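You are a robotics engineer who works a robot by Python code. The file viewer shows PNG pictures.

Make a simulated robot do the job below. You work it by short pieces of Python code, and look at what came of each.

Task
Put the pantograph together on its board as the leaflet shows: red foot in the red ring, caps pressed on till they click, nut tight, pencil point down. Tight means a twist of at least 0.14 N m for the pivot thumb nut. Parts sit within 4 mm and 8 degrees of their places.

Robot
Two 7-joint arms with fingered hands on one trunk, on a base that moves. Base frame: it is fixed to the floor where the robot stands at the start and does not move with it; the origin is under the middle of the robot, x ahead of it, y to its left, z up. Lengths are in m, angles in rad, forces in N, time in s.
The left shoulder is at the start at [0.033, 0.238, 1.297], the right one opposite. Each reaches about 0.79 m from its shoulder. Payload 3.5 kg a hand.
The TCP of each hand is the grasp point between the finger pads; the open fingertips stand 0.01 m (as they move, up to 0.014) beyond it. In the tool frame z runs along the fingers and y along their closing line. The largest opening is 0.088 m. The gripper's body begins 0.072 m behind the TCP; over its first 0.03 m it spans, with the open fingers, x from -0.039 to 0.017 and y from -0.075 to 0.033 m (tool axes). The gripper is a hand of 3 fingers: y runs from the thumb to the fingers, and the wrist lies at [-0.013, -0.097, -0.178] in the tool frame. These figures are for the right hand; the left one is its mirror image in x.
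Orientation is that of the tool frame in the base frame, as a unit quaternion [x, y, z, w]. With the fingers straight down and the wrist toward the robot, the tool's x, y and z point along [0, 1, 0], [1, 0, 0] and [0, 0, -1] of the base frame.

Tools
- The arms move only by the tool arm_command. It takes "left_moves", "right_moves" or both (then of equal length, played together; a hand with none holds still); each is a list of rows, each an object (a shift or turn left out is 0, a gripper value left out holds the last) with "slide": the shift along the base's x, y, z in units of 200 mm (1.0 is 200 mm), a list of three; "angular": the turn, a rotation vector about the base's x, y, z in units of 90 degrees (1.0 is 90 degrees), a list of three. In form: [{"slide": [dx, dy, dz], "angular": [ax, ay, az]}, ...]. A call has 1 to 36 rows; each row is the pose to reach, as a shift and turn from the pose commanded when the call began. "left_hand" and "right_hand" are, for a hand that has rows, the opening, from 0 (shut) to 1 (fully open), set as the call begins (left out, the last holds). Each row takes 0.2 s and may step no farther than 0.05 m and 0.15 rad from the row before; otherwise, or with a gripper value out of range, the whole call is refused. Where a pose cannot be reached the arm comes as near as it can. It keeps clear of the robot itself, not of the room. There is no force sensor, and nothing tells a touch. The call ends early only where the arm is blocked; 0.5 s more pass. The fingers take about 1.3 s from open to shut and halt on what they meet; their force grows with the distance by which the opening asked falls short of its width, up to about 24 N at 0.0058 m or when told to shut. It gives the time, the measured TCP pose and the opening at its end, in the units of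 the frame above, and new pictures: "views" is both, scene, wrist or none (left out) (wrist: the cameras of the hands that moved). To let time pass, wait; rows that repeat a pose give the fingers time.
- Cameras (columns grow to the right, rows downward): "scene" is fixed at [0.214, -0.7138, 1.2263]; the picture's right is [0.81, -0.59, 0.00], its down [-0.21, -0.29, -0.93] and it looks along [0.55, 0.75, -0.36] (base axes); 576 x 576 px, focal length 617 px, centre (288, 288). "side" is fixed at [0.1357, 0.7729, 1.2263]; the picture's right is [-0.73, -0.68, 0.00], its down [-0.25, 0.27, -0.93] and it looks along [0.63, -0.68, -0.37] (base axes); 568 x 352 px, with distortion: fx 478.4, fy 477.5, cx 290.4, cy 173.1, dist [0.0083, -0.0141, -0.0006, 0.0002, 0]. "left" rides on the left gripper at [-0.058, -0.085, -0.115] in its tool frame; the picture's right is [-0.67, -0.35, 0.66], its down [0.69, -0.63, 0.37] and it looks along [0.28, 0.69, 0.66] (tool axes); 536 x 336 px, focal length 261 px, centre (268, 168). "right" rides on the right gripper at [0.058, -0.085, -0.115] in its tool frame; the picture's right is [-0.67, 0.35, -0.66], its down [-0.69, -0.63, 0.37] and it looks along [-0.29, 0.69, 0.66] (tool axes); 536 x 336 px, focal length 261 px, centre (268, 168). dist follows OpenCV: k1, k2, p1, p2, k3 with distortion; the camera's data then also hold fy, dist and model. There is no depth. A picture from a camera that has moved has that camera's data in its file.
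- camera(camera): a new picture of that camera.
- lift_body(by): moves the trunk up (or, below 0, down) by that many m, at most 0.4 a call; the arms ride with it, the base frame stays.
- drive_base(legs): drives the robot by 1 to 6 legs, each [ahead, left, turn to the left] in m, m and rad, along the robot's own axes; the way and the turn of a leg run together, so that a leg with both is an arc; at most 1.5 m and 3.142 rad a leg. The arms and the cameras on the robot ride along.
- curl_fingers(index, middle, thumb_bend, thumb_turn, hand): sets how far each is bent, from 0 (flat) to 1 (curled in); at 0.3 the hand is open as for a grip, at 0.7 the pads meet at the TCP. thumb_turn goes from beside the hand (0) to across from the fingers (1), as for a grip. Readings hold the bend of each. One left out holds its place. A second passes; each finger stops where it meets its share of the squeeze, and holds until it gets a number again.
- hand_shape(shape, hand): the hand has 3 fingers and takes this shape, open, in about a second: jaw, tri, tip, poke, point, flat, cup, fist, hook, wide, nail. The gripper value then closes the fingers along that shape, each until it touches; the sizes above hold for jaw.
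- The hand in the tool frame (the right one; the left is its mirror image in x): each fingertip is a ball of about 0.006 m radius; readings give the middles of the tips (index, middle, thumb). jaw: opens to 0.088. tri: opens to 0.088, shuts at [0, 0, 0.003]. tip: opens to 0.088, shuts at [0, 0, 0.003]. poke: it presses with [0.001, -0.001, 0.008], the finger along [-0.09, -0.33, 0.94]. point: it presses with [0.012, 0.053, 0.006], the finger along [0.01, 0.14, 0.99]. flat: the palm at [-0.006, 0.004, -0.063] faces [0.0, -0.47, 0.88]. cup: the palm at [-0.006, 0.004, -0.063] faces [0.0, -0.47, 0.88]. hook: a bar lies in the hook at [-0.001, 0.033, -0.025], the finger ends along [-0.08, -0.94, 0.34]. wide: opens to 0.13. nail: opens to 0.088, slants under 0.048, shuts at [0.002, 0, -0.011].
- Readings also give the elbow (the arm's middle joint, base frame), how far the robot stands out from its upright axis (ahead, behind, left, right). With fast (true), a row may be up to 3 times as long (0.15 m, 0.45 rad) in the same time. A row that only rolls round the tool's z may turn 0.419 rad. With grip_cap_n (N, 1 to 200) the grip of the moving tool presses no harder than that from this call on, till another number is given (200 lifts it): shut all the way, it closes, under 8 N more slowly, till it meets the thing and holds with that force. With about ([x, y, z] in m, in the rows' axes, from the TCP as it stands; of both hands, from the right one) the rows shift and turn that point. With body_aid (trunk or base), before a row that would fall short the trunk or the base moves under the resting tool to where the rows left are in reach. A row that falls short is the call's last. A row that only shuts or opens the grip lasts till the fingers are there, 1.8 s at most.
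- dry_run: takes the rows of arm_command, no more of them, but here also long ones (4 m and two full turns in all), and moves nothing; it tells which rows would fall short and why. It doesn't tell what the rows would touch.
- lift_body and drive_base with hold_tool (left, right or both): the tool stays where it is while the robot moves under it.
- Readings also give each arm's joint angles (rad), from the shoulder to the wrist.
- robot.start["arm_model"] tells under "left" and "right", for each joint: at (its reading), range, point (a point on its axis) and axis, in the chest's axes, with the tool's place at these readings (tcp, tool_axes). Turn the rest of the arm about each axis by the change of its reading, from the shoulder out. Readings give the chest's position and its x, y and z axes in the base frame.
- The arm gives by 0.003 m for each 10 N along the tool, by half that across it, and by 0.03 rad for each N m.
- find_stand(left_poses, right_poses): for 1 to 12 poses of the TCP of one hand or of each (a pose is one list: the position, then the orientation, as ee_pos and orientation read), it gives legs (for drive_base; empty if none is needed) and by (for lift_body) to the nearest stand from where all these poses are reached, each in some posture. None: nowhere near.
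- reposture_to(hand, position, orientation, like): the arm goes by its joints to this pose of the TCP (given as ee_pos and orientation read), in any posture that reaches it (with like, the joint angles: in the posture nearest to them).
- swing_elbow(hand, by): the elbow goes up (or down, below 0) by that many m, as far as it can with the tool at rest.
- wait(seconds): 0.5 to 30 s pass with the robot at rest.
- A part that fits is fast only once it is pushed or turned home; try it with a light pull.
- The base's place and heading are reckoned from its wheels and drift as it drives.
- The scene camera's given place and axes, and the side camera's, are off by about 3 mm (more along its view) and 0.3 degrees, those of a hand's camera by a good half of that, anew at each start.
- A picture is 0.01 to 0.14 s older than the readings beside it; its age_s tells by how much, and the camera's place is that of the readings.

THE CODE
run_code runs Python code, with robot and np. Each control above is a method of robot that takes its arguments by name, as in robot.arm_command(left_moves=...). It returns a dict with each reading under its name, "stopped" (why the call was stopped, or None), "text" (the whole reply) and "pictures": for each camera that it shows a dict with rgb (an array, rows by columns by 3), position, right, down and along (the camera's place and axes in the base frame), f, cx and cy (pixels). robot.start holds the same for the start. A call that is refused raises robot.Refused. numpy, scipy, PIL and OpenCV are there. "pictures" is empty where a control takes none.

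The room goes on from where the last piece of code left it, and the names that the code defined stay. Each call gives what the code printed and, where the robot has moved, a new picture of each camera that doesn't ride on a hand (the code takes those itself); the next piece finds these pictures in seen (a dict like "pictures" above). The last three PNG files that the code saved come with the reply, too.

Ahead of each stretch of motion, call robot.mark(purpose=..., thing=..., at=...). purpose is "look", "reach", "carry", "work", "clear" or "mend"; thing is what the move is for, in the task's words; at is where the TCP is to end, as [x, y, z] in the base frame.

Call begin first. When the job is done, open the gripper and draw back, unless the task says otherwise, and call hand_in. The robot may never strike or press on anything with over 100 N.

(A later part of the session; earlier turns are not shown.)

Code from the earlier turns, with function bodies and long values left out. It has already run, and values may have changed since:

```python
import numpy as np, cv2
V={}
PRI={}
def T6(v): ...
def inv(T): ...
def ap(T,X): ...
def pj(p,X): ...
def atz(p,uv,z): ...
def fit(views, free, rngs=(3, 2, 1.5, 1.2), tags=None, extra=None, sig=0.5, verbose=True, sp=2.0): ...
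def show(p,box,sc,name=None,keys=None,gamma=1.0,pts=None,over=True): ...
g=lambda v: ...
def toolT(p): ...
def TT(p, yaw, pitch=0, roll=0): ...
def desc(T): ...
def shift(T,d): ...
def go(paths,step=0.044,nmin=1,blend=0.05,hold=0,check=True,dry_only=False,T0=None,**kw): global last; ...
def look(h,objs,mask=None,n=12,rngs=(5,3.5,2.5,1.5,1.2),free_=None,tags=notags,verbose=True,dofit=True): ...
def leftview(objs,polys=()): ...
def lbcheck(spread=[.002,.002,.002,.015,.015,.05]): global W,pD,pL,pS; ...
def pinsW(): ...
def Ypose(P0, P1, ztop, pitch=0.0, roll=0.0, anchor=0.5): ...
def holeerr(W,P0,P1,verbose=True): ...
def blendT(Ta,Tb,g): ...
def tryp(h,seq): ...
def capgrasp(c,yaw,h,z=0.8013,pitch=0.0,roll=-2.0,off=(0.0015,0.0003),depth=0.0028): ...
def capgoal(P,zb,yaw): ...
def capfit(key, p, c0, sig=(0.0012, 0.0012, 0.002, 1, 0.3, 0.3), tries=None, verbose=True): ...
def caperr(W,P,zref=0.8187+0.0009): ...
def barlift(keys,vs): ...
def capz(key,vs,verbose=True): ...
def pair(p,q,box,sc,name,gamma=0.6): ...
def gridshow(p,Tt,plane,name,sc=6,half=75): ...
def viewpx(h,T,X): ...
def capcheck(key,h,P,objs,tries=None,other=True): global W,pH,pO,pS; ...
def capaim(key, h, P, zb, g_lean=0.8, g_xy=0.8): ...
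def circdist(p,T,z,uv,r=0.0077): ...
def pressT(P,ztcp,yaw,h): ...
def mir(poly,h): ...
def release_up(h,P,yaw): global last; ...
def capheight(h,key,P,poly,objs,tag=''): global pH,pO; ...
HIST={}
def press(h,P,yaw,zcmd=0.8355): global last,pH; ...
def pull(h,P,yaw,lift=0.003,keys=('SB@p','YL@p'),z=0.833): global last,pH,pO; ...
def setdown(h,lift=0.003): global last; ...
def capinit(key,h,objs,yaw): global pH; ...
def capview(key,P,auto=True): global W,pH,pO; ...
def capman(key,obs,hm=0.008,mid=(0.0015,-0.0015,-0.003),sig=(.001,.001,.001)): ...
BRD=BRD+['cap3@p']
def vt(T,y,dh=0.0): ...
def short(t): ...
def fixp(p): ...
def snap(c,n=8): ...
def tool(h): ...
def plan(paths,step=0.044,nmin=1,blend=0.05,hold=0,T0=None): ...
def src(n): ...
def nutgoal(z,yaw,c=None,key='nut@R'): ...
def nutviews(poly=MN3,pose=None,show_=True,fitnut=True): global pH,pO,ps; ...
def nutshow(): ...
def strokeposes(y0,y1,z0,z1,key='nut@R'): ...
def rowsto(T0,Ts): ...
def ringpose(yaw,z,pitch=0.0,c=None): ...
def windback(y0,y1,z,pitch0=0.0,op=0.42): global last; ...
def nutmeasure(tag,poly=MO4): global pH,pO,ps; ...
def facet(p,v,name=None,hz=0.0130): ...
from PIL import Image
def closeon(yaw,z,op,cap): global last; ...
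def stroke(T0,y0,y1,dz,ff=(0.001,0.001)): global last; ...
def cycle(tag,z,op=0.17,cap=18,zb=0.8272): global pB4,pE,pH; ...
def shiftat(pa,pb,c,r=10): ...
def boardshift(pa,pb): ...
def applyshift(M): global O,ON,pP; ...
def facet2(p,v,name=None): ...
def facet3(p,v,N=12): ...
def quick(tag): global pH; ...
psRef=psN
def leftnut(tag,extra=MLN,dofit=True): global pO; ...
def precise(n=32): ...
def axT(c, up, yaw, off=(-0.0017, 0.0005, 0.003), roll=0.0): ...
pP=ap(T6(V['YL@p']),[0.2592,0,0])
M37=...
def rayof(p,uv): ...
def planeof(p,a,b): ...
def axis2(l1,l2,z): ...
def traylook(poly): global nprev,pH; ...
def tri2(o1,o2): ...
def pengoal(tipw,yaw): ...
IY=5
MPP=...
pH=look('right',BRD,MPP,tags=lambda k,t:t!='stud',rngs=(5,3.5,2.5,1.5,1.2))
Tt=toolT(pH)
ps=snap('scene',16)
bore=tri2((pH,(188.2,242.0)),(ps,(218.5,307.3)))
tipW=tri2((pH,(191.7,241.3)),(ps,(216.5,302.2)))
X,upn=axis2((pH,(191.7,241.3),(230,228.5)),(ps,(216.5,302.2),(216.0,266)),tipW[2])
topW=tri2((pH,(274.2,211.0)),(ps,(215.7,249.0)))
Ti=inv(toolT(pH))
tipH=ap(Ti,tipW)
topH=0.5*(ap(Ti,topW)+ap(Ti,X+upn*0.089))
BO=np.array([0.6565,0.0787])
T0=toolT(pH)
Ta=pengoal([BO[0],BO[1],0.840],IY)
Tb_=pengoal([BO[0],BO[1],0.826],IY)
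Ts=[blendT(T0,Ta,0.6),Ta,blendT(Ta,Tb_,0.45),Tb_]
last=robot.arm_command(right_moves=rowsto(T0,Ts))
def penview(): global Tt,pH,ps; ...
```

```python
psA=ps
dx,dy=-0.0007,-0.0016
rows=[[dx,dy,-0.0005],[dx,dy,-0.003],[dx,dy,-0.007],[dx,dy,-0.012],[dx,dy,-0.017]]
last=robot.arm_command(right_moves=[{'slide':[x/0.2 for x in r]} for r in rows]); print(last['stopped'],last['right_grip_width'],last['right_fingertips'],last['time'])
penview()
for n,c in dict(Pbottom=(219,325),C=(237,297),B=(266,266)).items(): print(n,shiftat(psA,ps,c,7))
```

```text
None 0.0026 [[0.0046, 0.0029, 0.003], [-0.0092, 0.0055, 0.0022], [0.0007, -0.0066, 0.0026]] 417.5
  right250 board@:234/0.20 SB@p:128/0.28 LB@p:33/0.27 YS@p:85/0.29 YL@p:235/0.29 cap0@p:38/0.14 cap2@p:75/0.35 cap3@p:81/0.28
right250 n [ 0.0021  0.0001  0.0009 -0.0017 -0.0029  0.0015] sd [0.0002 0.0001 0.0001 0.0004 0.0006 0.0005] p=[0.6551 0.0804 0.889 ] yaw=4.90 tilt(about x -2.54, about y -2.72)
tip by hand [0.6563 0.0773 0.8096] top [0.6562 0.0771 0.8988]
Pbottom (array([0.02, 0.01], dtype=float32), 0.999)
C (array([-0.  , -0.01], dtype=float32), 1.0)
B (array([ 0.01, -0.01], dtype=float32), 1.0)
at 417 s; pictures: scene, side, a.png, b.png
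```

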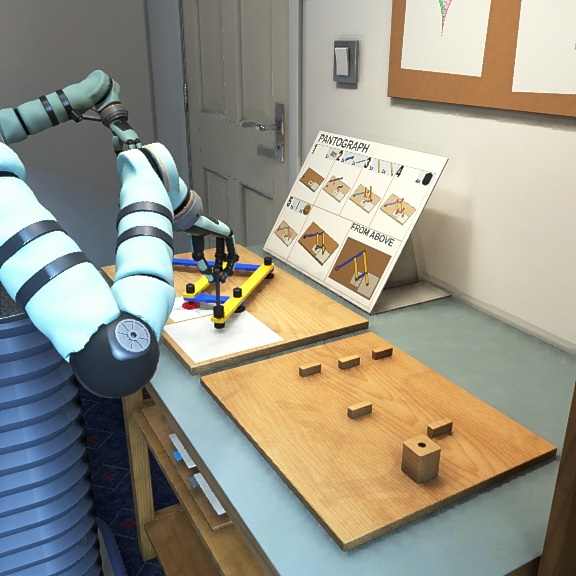

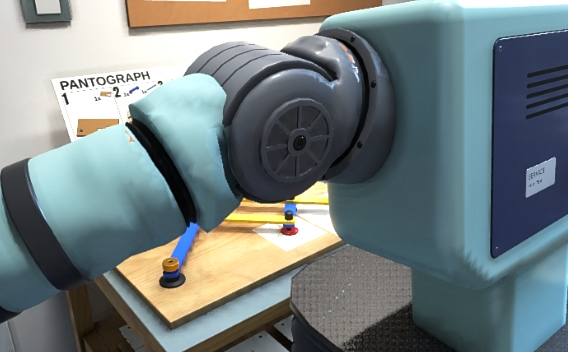

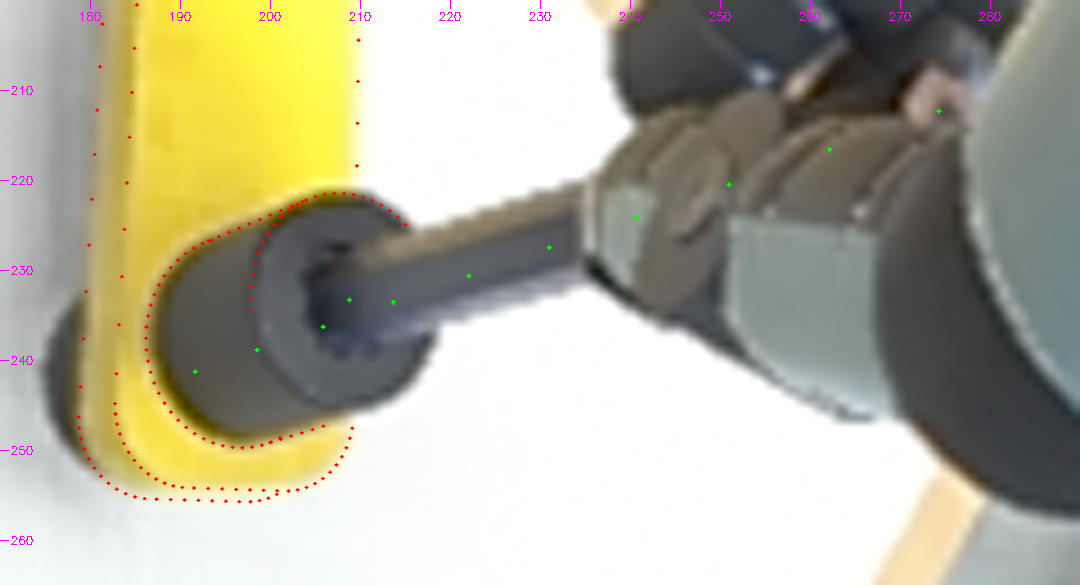

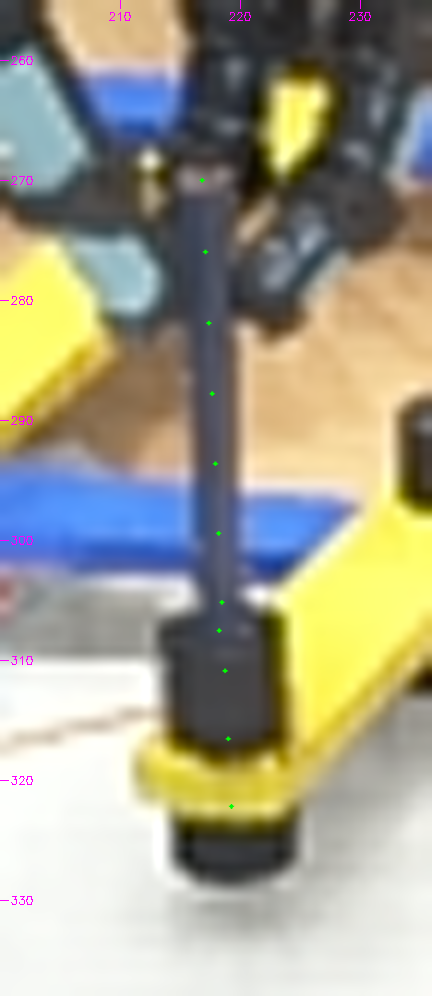

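```python
dx,dy=0.0001,0.0008
rows=[[dx,dy,-0.003],[dx,dy,-0.008],[dx,dy,-0.0125],[dx,dy,-0.0155]]
last=robot.arm_command(right_moves=[{'slide':[x/0.2 for x in r]} for r in rows]); print(last['stopped'],last['right_grip_width'],last['right_fingertips'],last['time'])
penview()
for n,c in dict(Pbar=(219,318),C=(237,297),B=(266,266)).items(): print(n,shiftat(psA,ps,c,7))
pair(psA,ps,(204,300,236,340),16,'c.png',1.0)
```

```text
None 0.0026 [[0.0046, 0.0029, 0.003], [-0.0092, 0.0055, 0.0022], [0.0007, -0.0066, 0.0026]] 418.6
  right251 board@:246/0.23 SB@p:136/0.23 LB@p:28/0.17 YS@p:73/0.43 YL@p:228/0.30 cap0@p:17/0.06 cap2@p:77/0.34 cap3@p:86/0.27
right251 n [-0.0002  0.0005  0.0012 -0.0035 -0.0042  0.0034] sd [0.0001 0.0001 0.0001 0.0004 0.0006 0.0005] p=[0.6552 0.0824 0.874 ] yaw=4.94 tilt(about x -2.49, about y -2.71)
tip by hand [0.6564 0.0793 0.7945] top [0.6563 0.0791 0.8837]
Pbar (array([0.11, 0.03], dtype=float32), 0.995)
C (array([ 0.01, -0.01], dtype=float32), 0.999)
B (array([ 0.02, -0.  ], dtype=float32), 0.998)
at 419 s; pictures: scene, side, a.png, b.png, c.png
```

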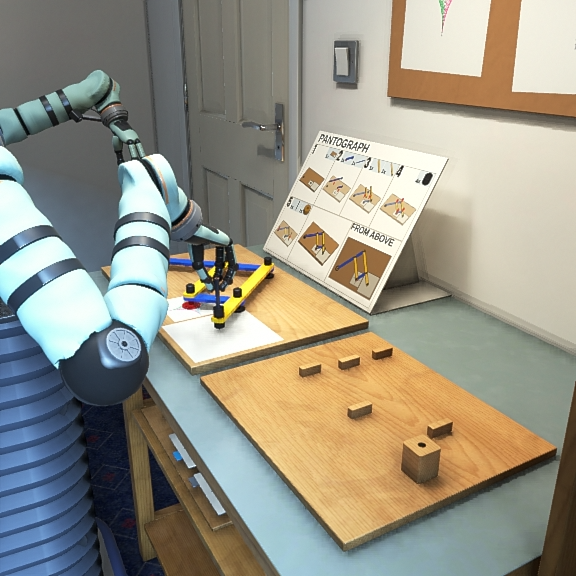

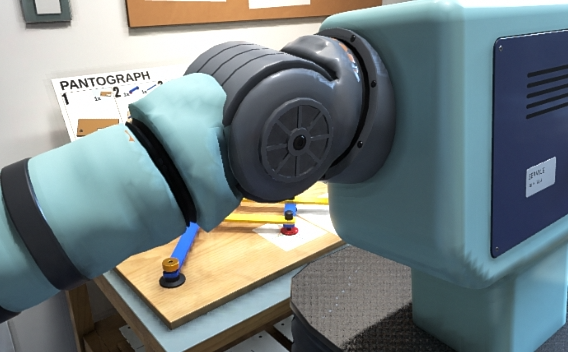

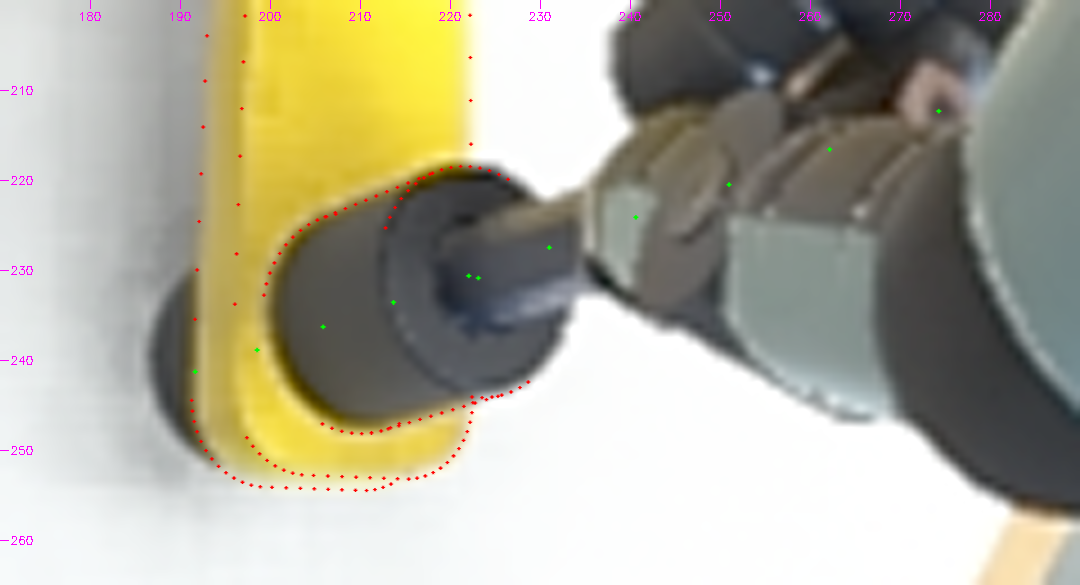

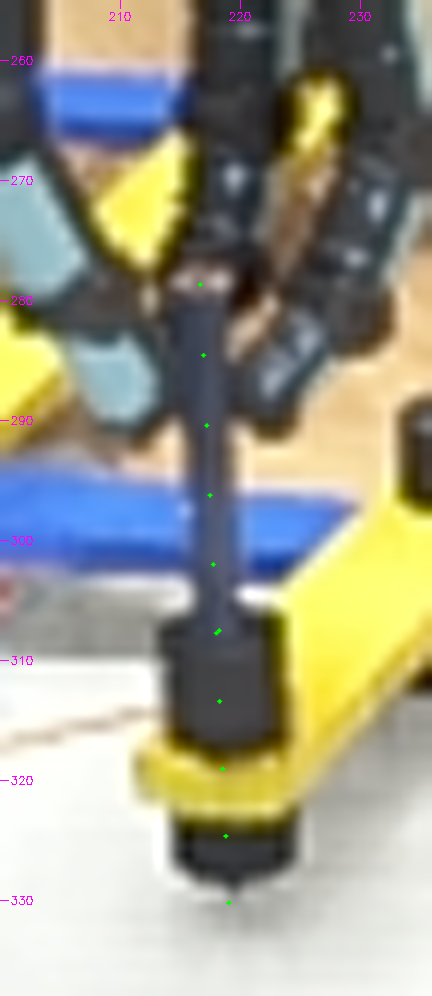

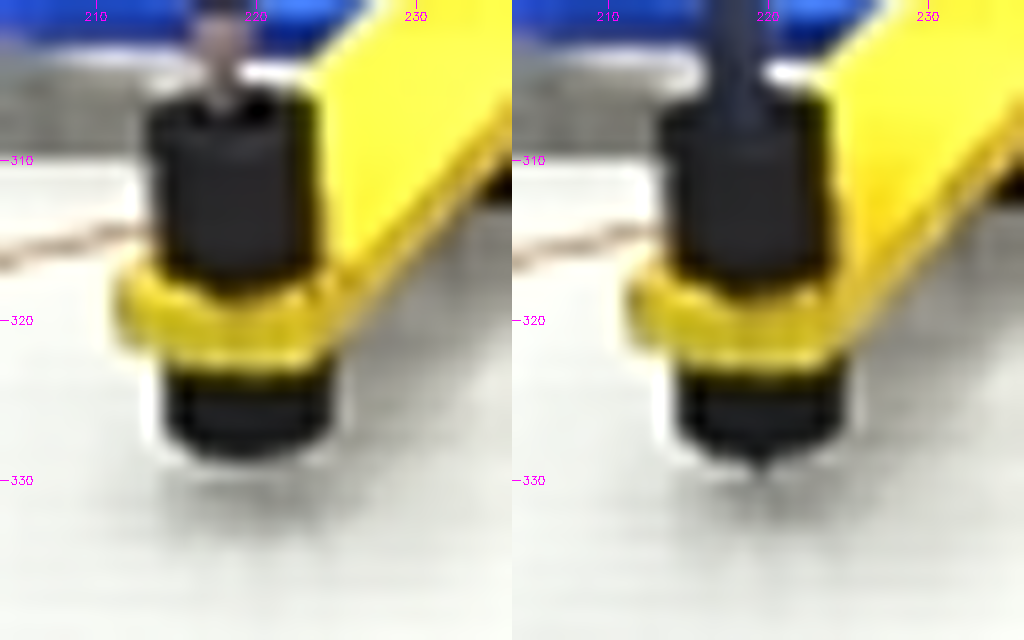

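```python
last=robot.arm_command(right_moves=[{'slide':[0,-0.0003/0.2,-0.0012/0.2]}]); print(last['stopped'],last['right_grip_width'],last['time'])
psB=snap('scene',16)
robot.mark(purpose='clear',thing='pencil',at=[float(BO[0]),float(BO[1]),0.925])
rows=[0,0,0.002,0.010,0.025,0.042]
last=robot.arm_command(right_moves=[{'slide':[0,0,z/0.2]} for z in rows],right_hand=0.36,grip_cap_n=24); print(last['stopped'],last['right_grip_width'],last['time'])
pH=look('right',BRD,M37,tags=lambda k,t:t!='stud',rngs=(4,2.5,1.5,1.2))
pts3=[[BO[0],BO[1],z] for z in (0.7934,0.8347,0.8826)]
show(pH,(150,200,270,290),9,'a.png',gamma=0.6,pts=[pj(pH,x) for x in pts3],keys=[])
ps=snap('scene',24); ps['cam']='scene'; ps['objs']=BRD
pair(psB,ps,(200,265,238,338),13,'b.png',0.9)
print([pj(ps,x) for x in pts3])
```

```text
None 0.0026 419.0
None 0.0288 421.9
  right252 board@:226/0.21 SB@p:114/0.31 LB@p:38/0.11 YS@p:97/0.25 YL@p:222/0.25 cap0@p:45/0.20 cap2@p:69/0.41 cap3@p:72/0.26
right252 n [ 0.0015  0.0011  0.0015 -0.0015 -0.001   0.0028] sd [0.0002 0.0001 0.0001 0.0004 0.0007 0.0005] p=[0.6545 0.0815 0.9146] yaw=4.98 tilt(about x -2.57, about y -2.77)
[array([219.3773, 330.9919]), array([218.2681, 307.5444]), array([216.9377, 279.4231])]
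at 422 s; pictures: scene, side, a.png, b.png
```

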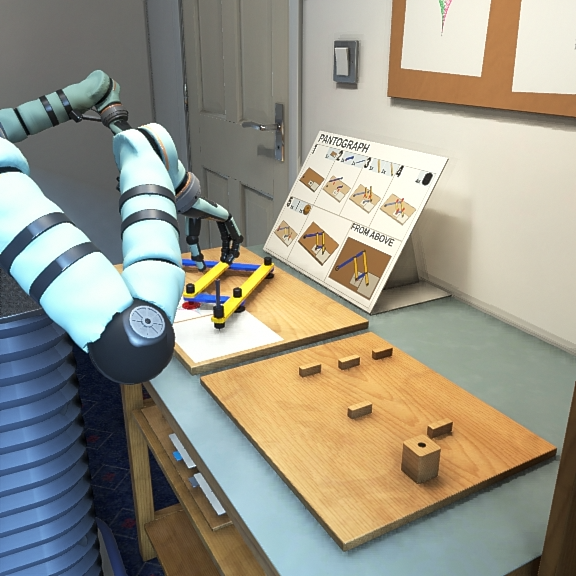

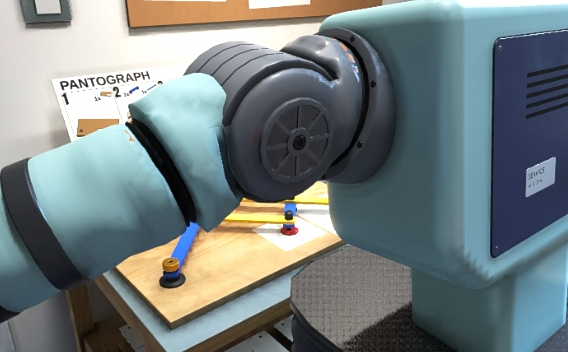

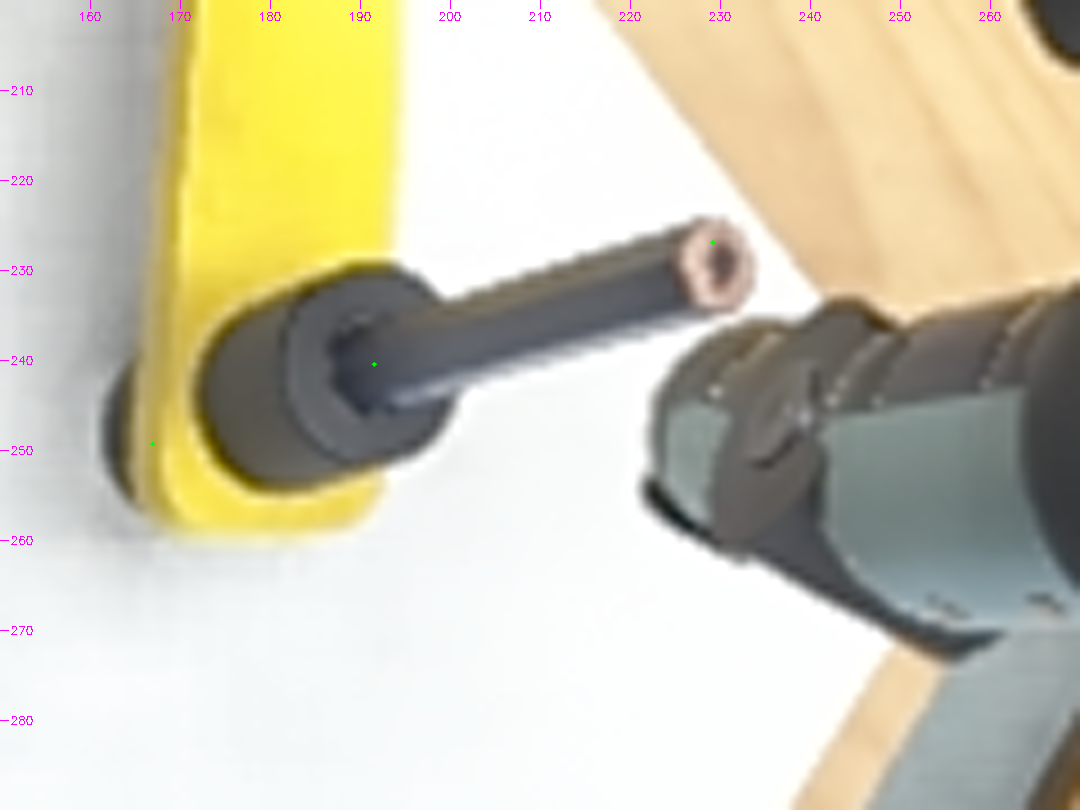

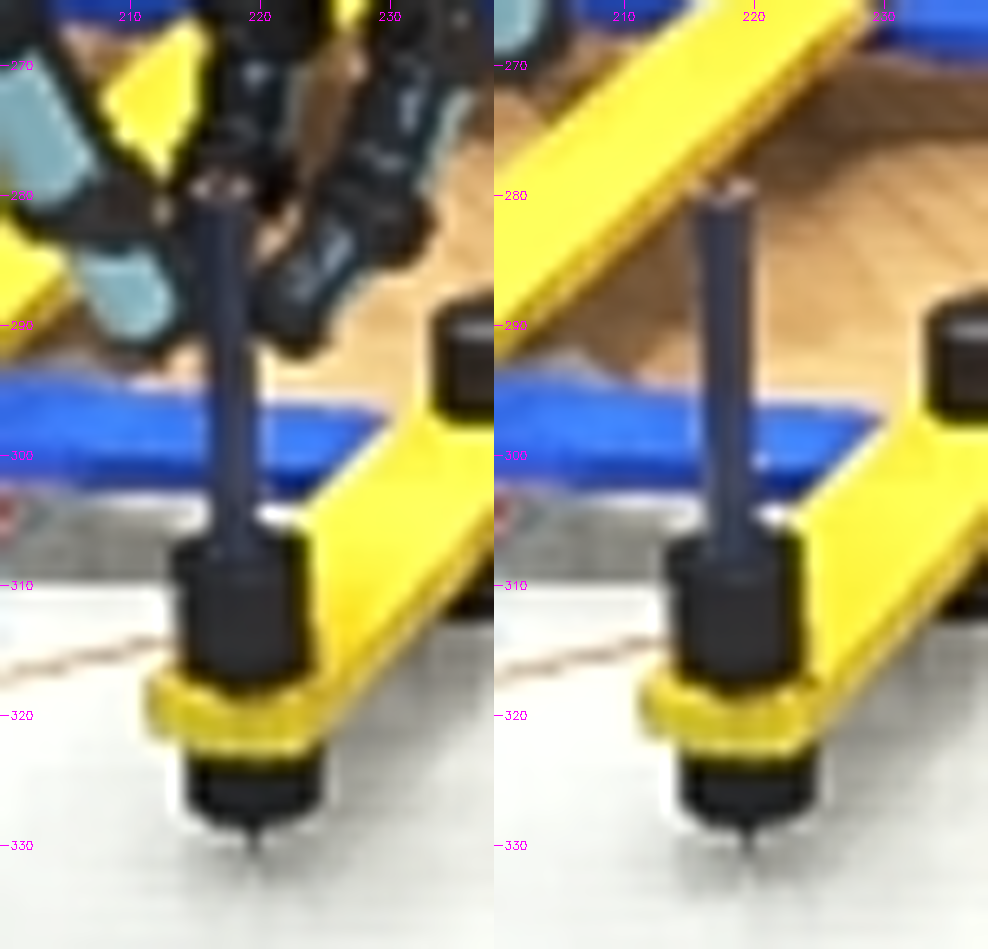

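```python
pF=snap('right',24); pF2=pH
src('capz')
for key in ('cap2@p','cap3@p','cap0@p','cap1@p'):
    u=pj(pH,V[key][:3]); print(key,np.round(V[key][:3],4),np.round(u))
Tb=T6(V['board@']); rc=ap(Tb,[V['d_ringx'][0],V['d_ringy'][0],0]); print('ring',rc)
for kk in ('SB@p',): print(kk,V[kk])
show(pH,(30,80,130,170),10,'a.png',gamma=0.8,keys=[])
show(pH,(150,0,230,180),6,'b.png',gamma=0.7,keys=[])
pd=snap('side',24); pd['cam']='side'; pd['objs']=BRD; show(pd,(150,195,330,300),6,'c.png',keys=[])
```

```text
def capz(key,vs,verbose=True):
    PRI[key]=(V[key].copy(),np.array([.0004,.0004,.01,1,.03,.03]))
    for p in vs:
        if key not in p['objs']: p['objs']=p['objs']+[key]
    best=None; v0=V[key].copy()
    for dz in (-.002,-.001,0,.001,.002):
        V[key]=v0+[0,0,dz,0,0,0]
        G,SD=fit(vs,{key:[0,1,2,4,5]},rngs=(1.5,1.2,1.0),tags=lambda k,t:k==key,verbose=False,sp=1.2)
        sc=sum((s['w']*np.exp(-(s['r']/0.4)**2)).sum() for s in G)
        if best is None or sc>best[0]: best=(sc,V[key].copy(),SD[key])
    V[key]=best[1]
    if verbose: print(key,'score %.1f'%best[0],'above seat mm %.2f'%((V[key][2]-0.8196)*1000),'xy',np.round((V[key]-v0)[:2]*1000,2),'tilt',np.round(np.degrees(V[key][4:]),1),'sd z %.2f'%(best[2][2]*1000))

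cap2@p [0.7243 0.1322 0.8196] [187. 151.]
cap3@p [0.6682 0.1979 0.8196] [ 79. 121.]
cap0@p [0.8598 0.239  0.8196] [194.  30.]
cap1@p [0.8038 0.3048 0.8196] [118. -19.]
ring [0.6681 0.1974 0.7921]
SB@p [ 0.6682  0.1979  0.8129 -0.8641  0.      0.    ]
at 422 s; pictures: a.png, b.png, c.png
```

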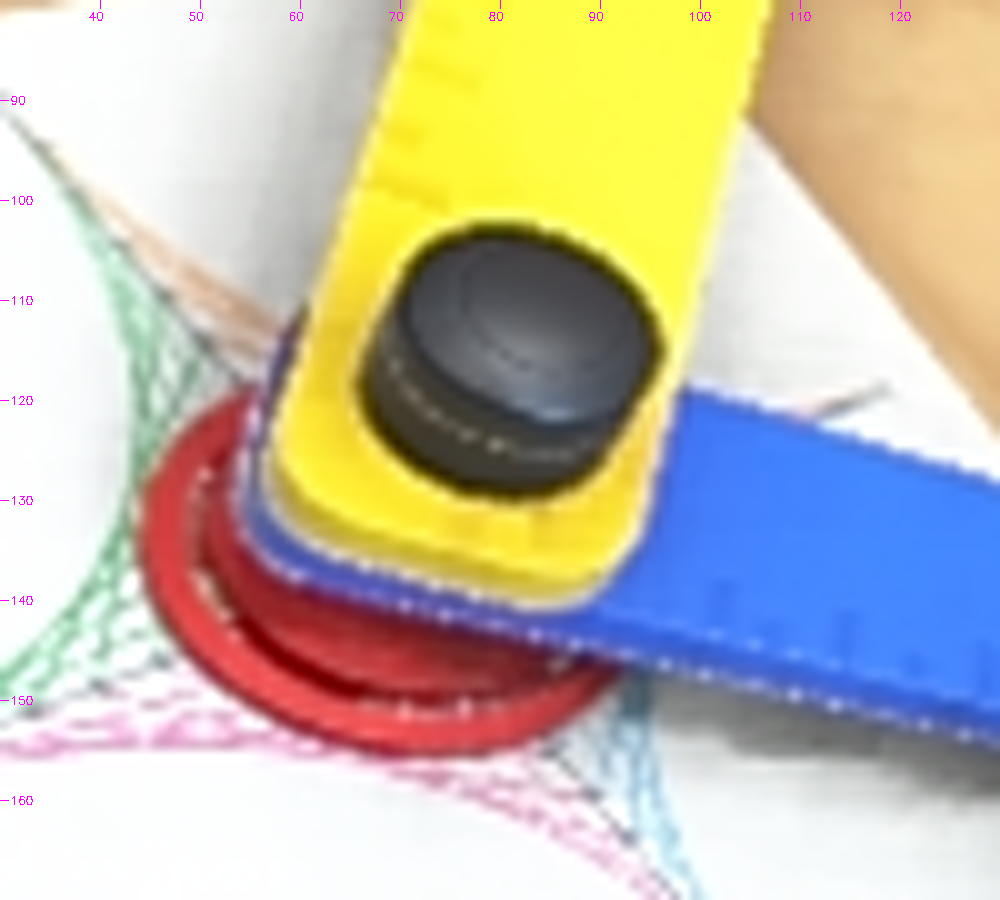

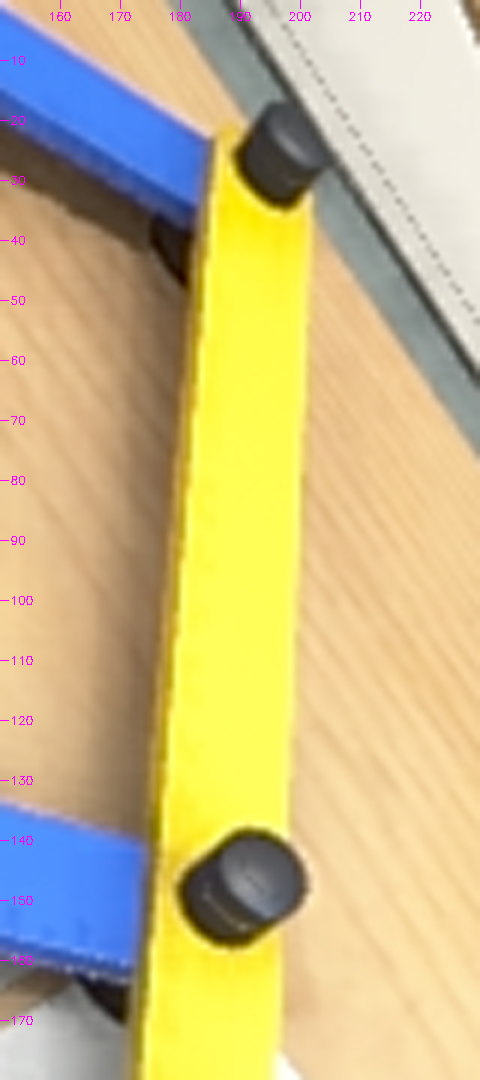

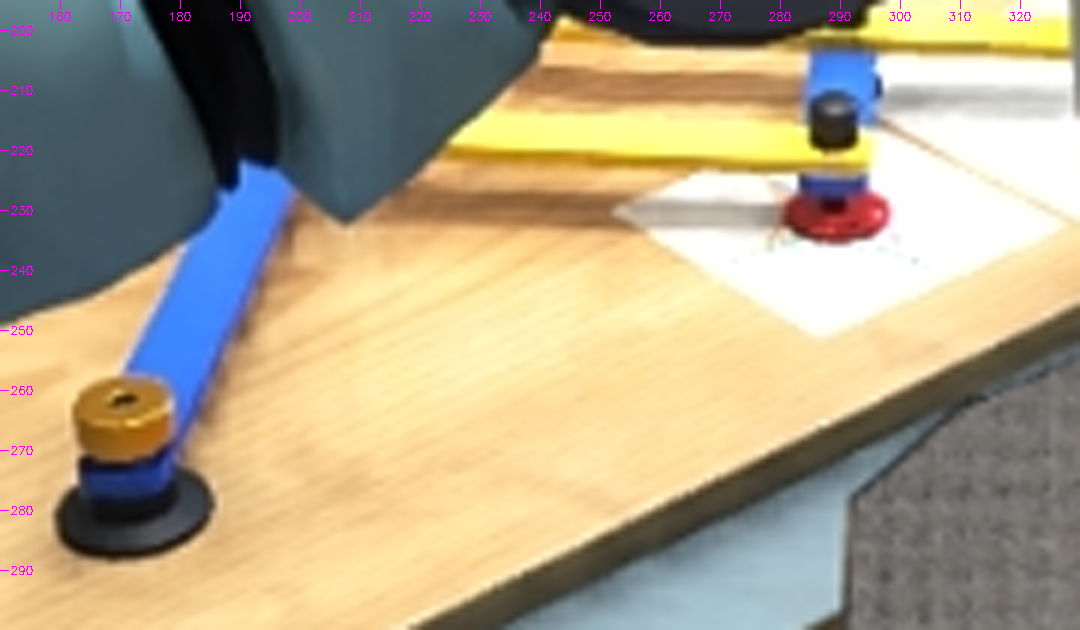

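```python
names={'cap0@p':'B (pulled)','cap2@p':'C (pulled)','cap3@p':'T','cap1@p':'A'}
bars={'cap0@p':'YL@p','cap2@p':'YL@p','cap3@p':'YS@p','cap1@p':'YS@p'}
pr=psRef; pr['cam']='scene'; pr['objs']=list(BRD); pr['mask']=np.zeros((576,576),bool)
for key in names:
    v0=V[key].copy(); res=[]
    for vs in ([pr],[pH] if key!='cap1@p' else None,[pr,pH] if key!='cap1@p' else None):
        if vs is None: continue
        V[key]=v0.copy(); V[key][2]=0.8196; V[key][4:]=0
        PRI[key]=(V[key].copy(),np.array([.0003,.0003,.01,1,.001,.001]))
        fit(vs,{key:[0,1,2]},rngs=(1.5,1.2,1.0),tags=lambda k,t:k==key,verbose=False,sp=1.0)
        res.append(round((V[key][2]-0.8196)*1000,2))
    V[key]=v0; print(names[key],res)
ims=[]
for key in names:
    u=pj(pr,V[key][:3]+[0,0,0.004]); x,y=u
    M=np.array([[1/22,0,x-6.8],[0,1/22,y-9.5]]); ims.append(cv2.warpAffine(np.clip(pr['rgb'],0,255).astype(np.uint8),M,(300,440),flags=cv2.INTER_CUBIC|cv2.WARP_INVERSE_MAP))
Image.fromarray(np.hstack(ims)).save('a.png')
for tag in [k for k in HIST]: print(tag,np.round((HIST[tag][2][2]-0.8196)*1000,2),end='; ')
```

```text
B (pulled) [np.float64(-0.32), np.float64(0.13), np.float64(-0.29)]
C (pulled) [np.float64(0.04), np.float64(-0.01), np.float64(-0.36)]
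T [np.float64(-0.21), np.float64(-0.14), np.float64(-0.41)]
A [np.float64(-0.3)]
cap2@ppre 0.78; cap2@ppost -0.11; cap3@ppre 0.88; cap3@ppost -0.19; cap1@ppre 1.11; cap1@ppost -0.05;
at 422 s; pictures: a.png
```

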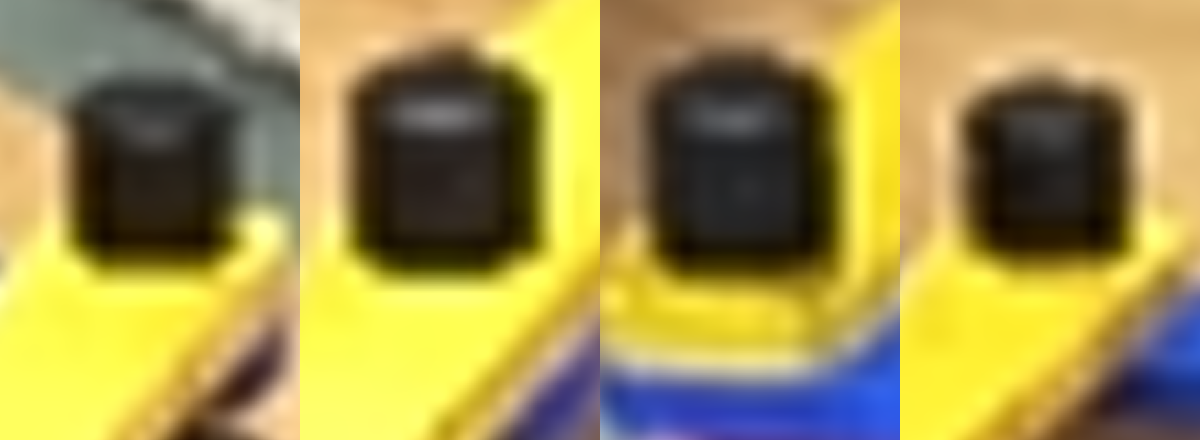

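```python
T0=toolT(pH); Te=TT([0.63,-0.16,1.0],0,0,0)
robot.mark(purpose='clear',thing='pantograph',at=[float(v) for v in Te[:3,3]])
go({'right':[shift(T0,[0,-0.01,0.04]),Te]},T0={'right':T0},blend=0.03,right_hand=1.0)
ps=snap('scene',24); ps['cam']='scene'; ps['objs']=BRD
show(ps,(90,225,330,385),4.5,'a.png',keys=[])
for n,c in dict(hub=(148,268),T=(189,297),C=(237,297),B=(266,266),A=(224,260)).items(): print(n,shiftat(psRef,ps,c,6))
boardshift(psRef,ps)
pr_=snap('right',8); pr_['objs']=[]; show(pr_,(0,0,536,336),2,'b.png',keys=[],gamma=0.8)
```

```text
Traceback (most recent call last):
  File "code240", line 3, in <module>
    go({'right':[shift(T0,[0,-0.01,0.04]),Te]},T0={'right':T0},blend=0.03,right_hand=1.0)
    ~~^^^^^^^^^^^^^^^^^^^^^^^^^^^^^^^^^^^^^^^^^^^^^^^^^^^^^^^^^^^^^^^^^^^^^^^^^^^^^^^^^^^
  File "code23", line 21, in go
    if not t.startswith('every row'): raise RuntimeError(t)
                                      ^^^^^^^^^^^^^^^^^^^^^
RuntimeError: right hand would fall short: row 3 (row 3: joint 4, 6 at its end (1 is at the shoulder); short by 0.039 m and 0.017 rad; another posture of the arm reaches the last pose; with body_aid the robot looks for a place from which the rows are in reach)
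right fingertips at the last pose, as now bent (base frame): [[0.654, -0.154, 0.996], [0.655, -0.168, 0.996], [0.61, -0.159, 0.996]]
at 422 s; pictures: scene, side
```

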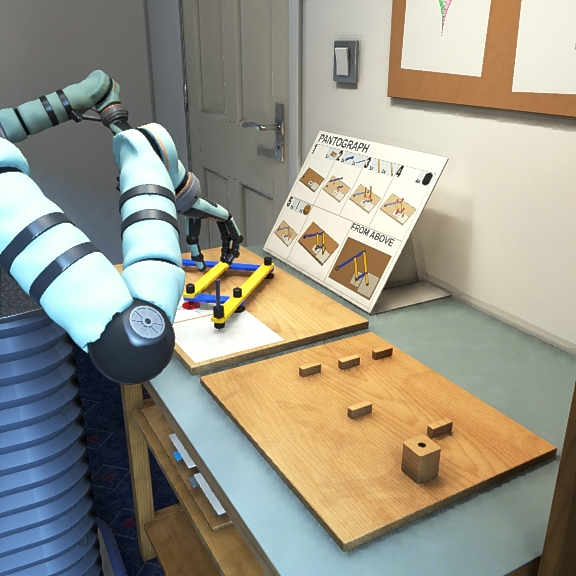

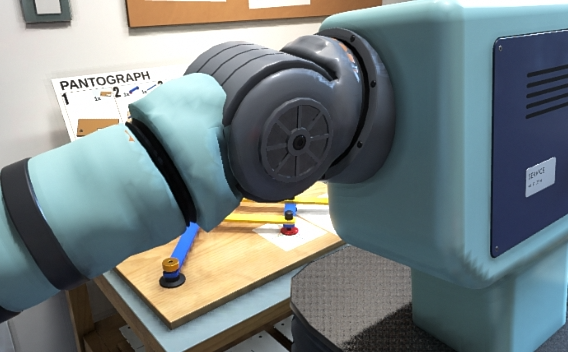

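```python
for mid,end,ya in (([0.01,-0.015,0.02],[0.68,-0.17,0.96],0),([0.015,-0.02,0.025],[0.69,-0.18,0.98],-5),([0.01,-0.02,0.02],[0.66,-0.20,0.97],-10),([0.01,-0.01,0.03],[0.68,-0.16,0.99],10)):
    go({'right':[shift(T0,mid),TT(end,ya)]},T0={'right':T0},blend=0.02,dry_only=True)
```

```text
9 every row is in reach
9 every row is in reach
9 every row is in reach
9 every row is in reach
at 422 s; pictures: scene, side
```

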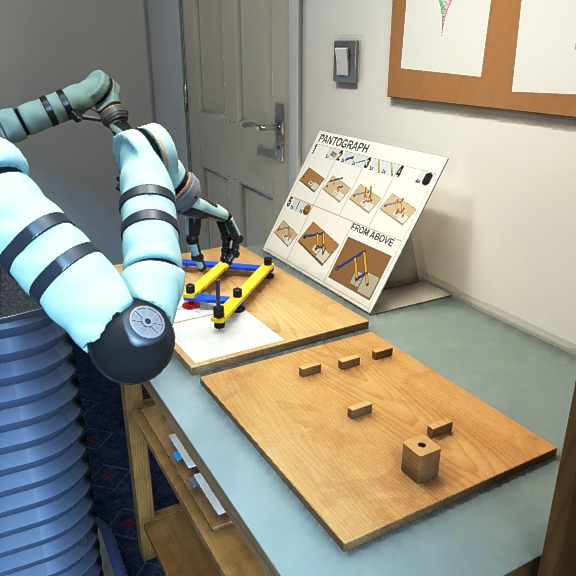

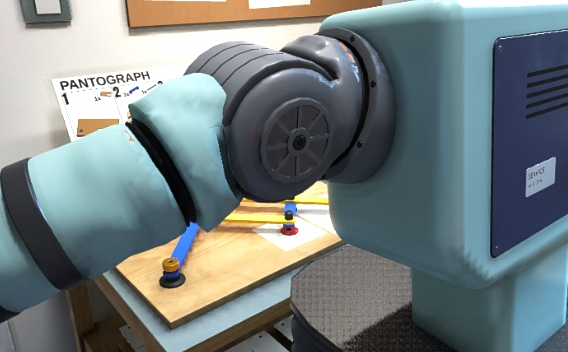

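```python
Te=TT([0.68,-0.17,0.985],5)
robot.mark(purpose='clear',thing='pantograph',at=[float(v) for v in Te[:3,3]])
go({'right':[shift(T0,[0.01,-0.012,0.028]),Te]},T0={'right':T0},blend=0.02,right_hand=1.0)
ps=snap('scene',24); ps['cam']='scene'; ps['objs']=BRD
show(ps,(90,225,330,385),4,'a.png',keys=[])
for n,c in dict(hub=(148,268),T=(189,297),C=(237,297),B=(266,266),A=(224,260)).items(): print(n,shiftat(psRef,ps,c,6))
pl=leftview(BRD); show(pl,(200,0,480,140),4,'b.png',keys=[],gamma=0.8)
```

```text
right p=[ 0.6805 -0.1694  0.9863] yaw=4.99 tilt(about x -0.01, about y -0.22) | err mm [0.47 0.63 1.33] mrad [-3.7 -0.4 -0.1] | ee-cam [ 2.6  0.8 -1.1] w 0.0865 elbow [0.368, -0.1964, 0.9756] tips [[0.0045, 0.0462, 0.0034], [-0.0094, 0.0496, 0.0029], [0.0003, -0.05, 0.0009]]
t 424.8 chest [0.3059, 0.3008, 1.1368] base [0.2877, 0.3042, -0.154]
hub None
T (array([-1.66, -0.18], dtype=float32), 0.395)
C (array([0.05, 0.  ], dtype=float32), 0.999)
B (array([-0.06, -0.08], dtype=float32), 0.996)
A (array([ 0.03, -0.1 ], dtype=float32), 0.959)
at 425 s; pictures: scene, side, a.png, b.png
```

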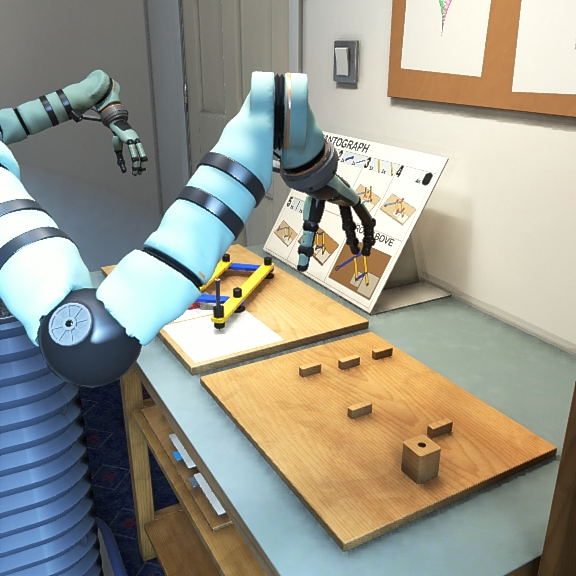

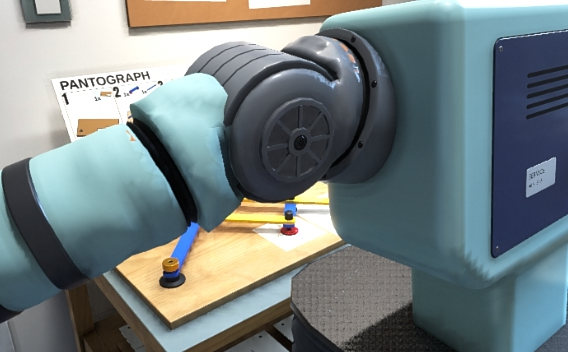

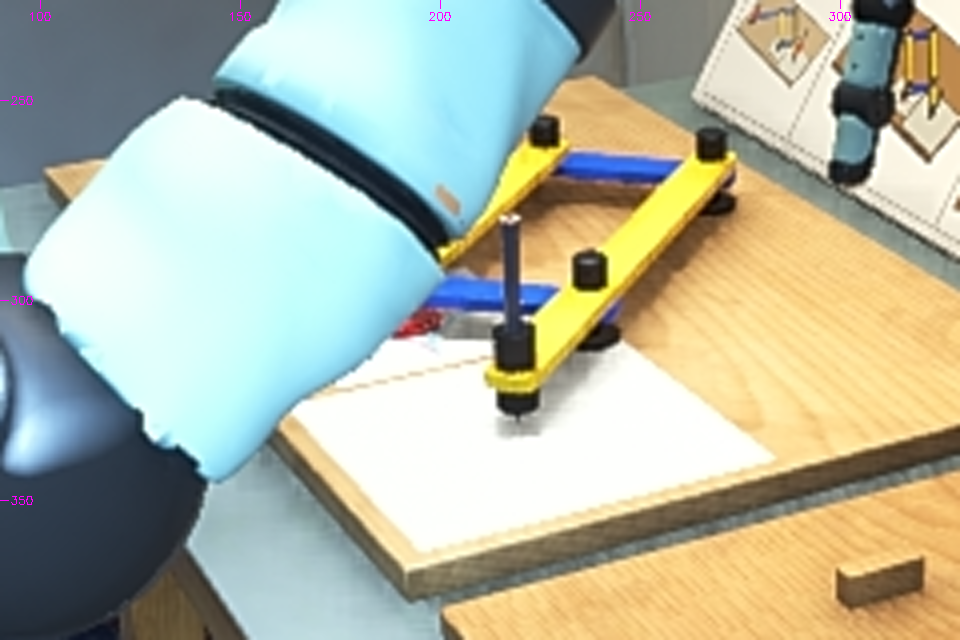

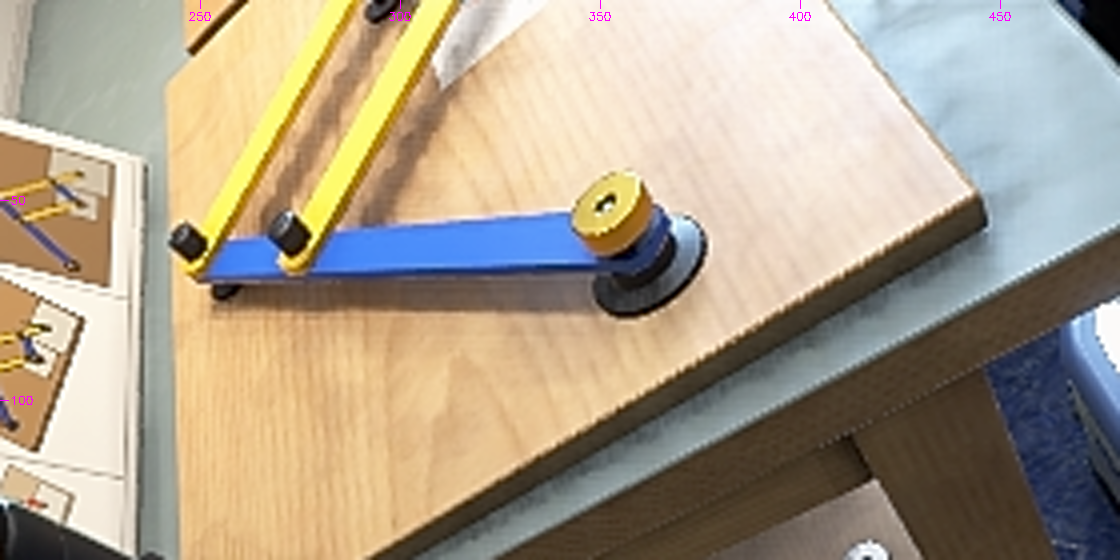

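Request:
hand_in()

```text
Handed in.
```

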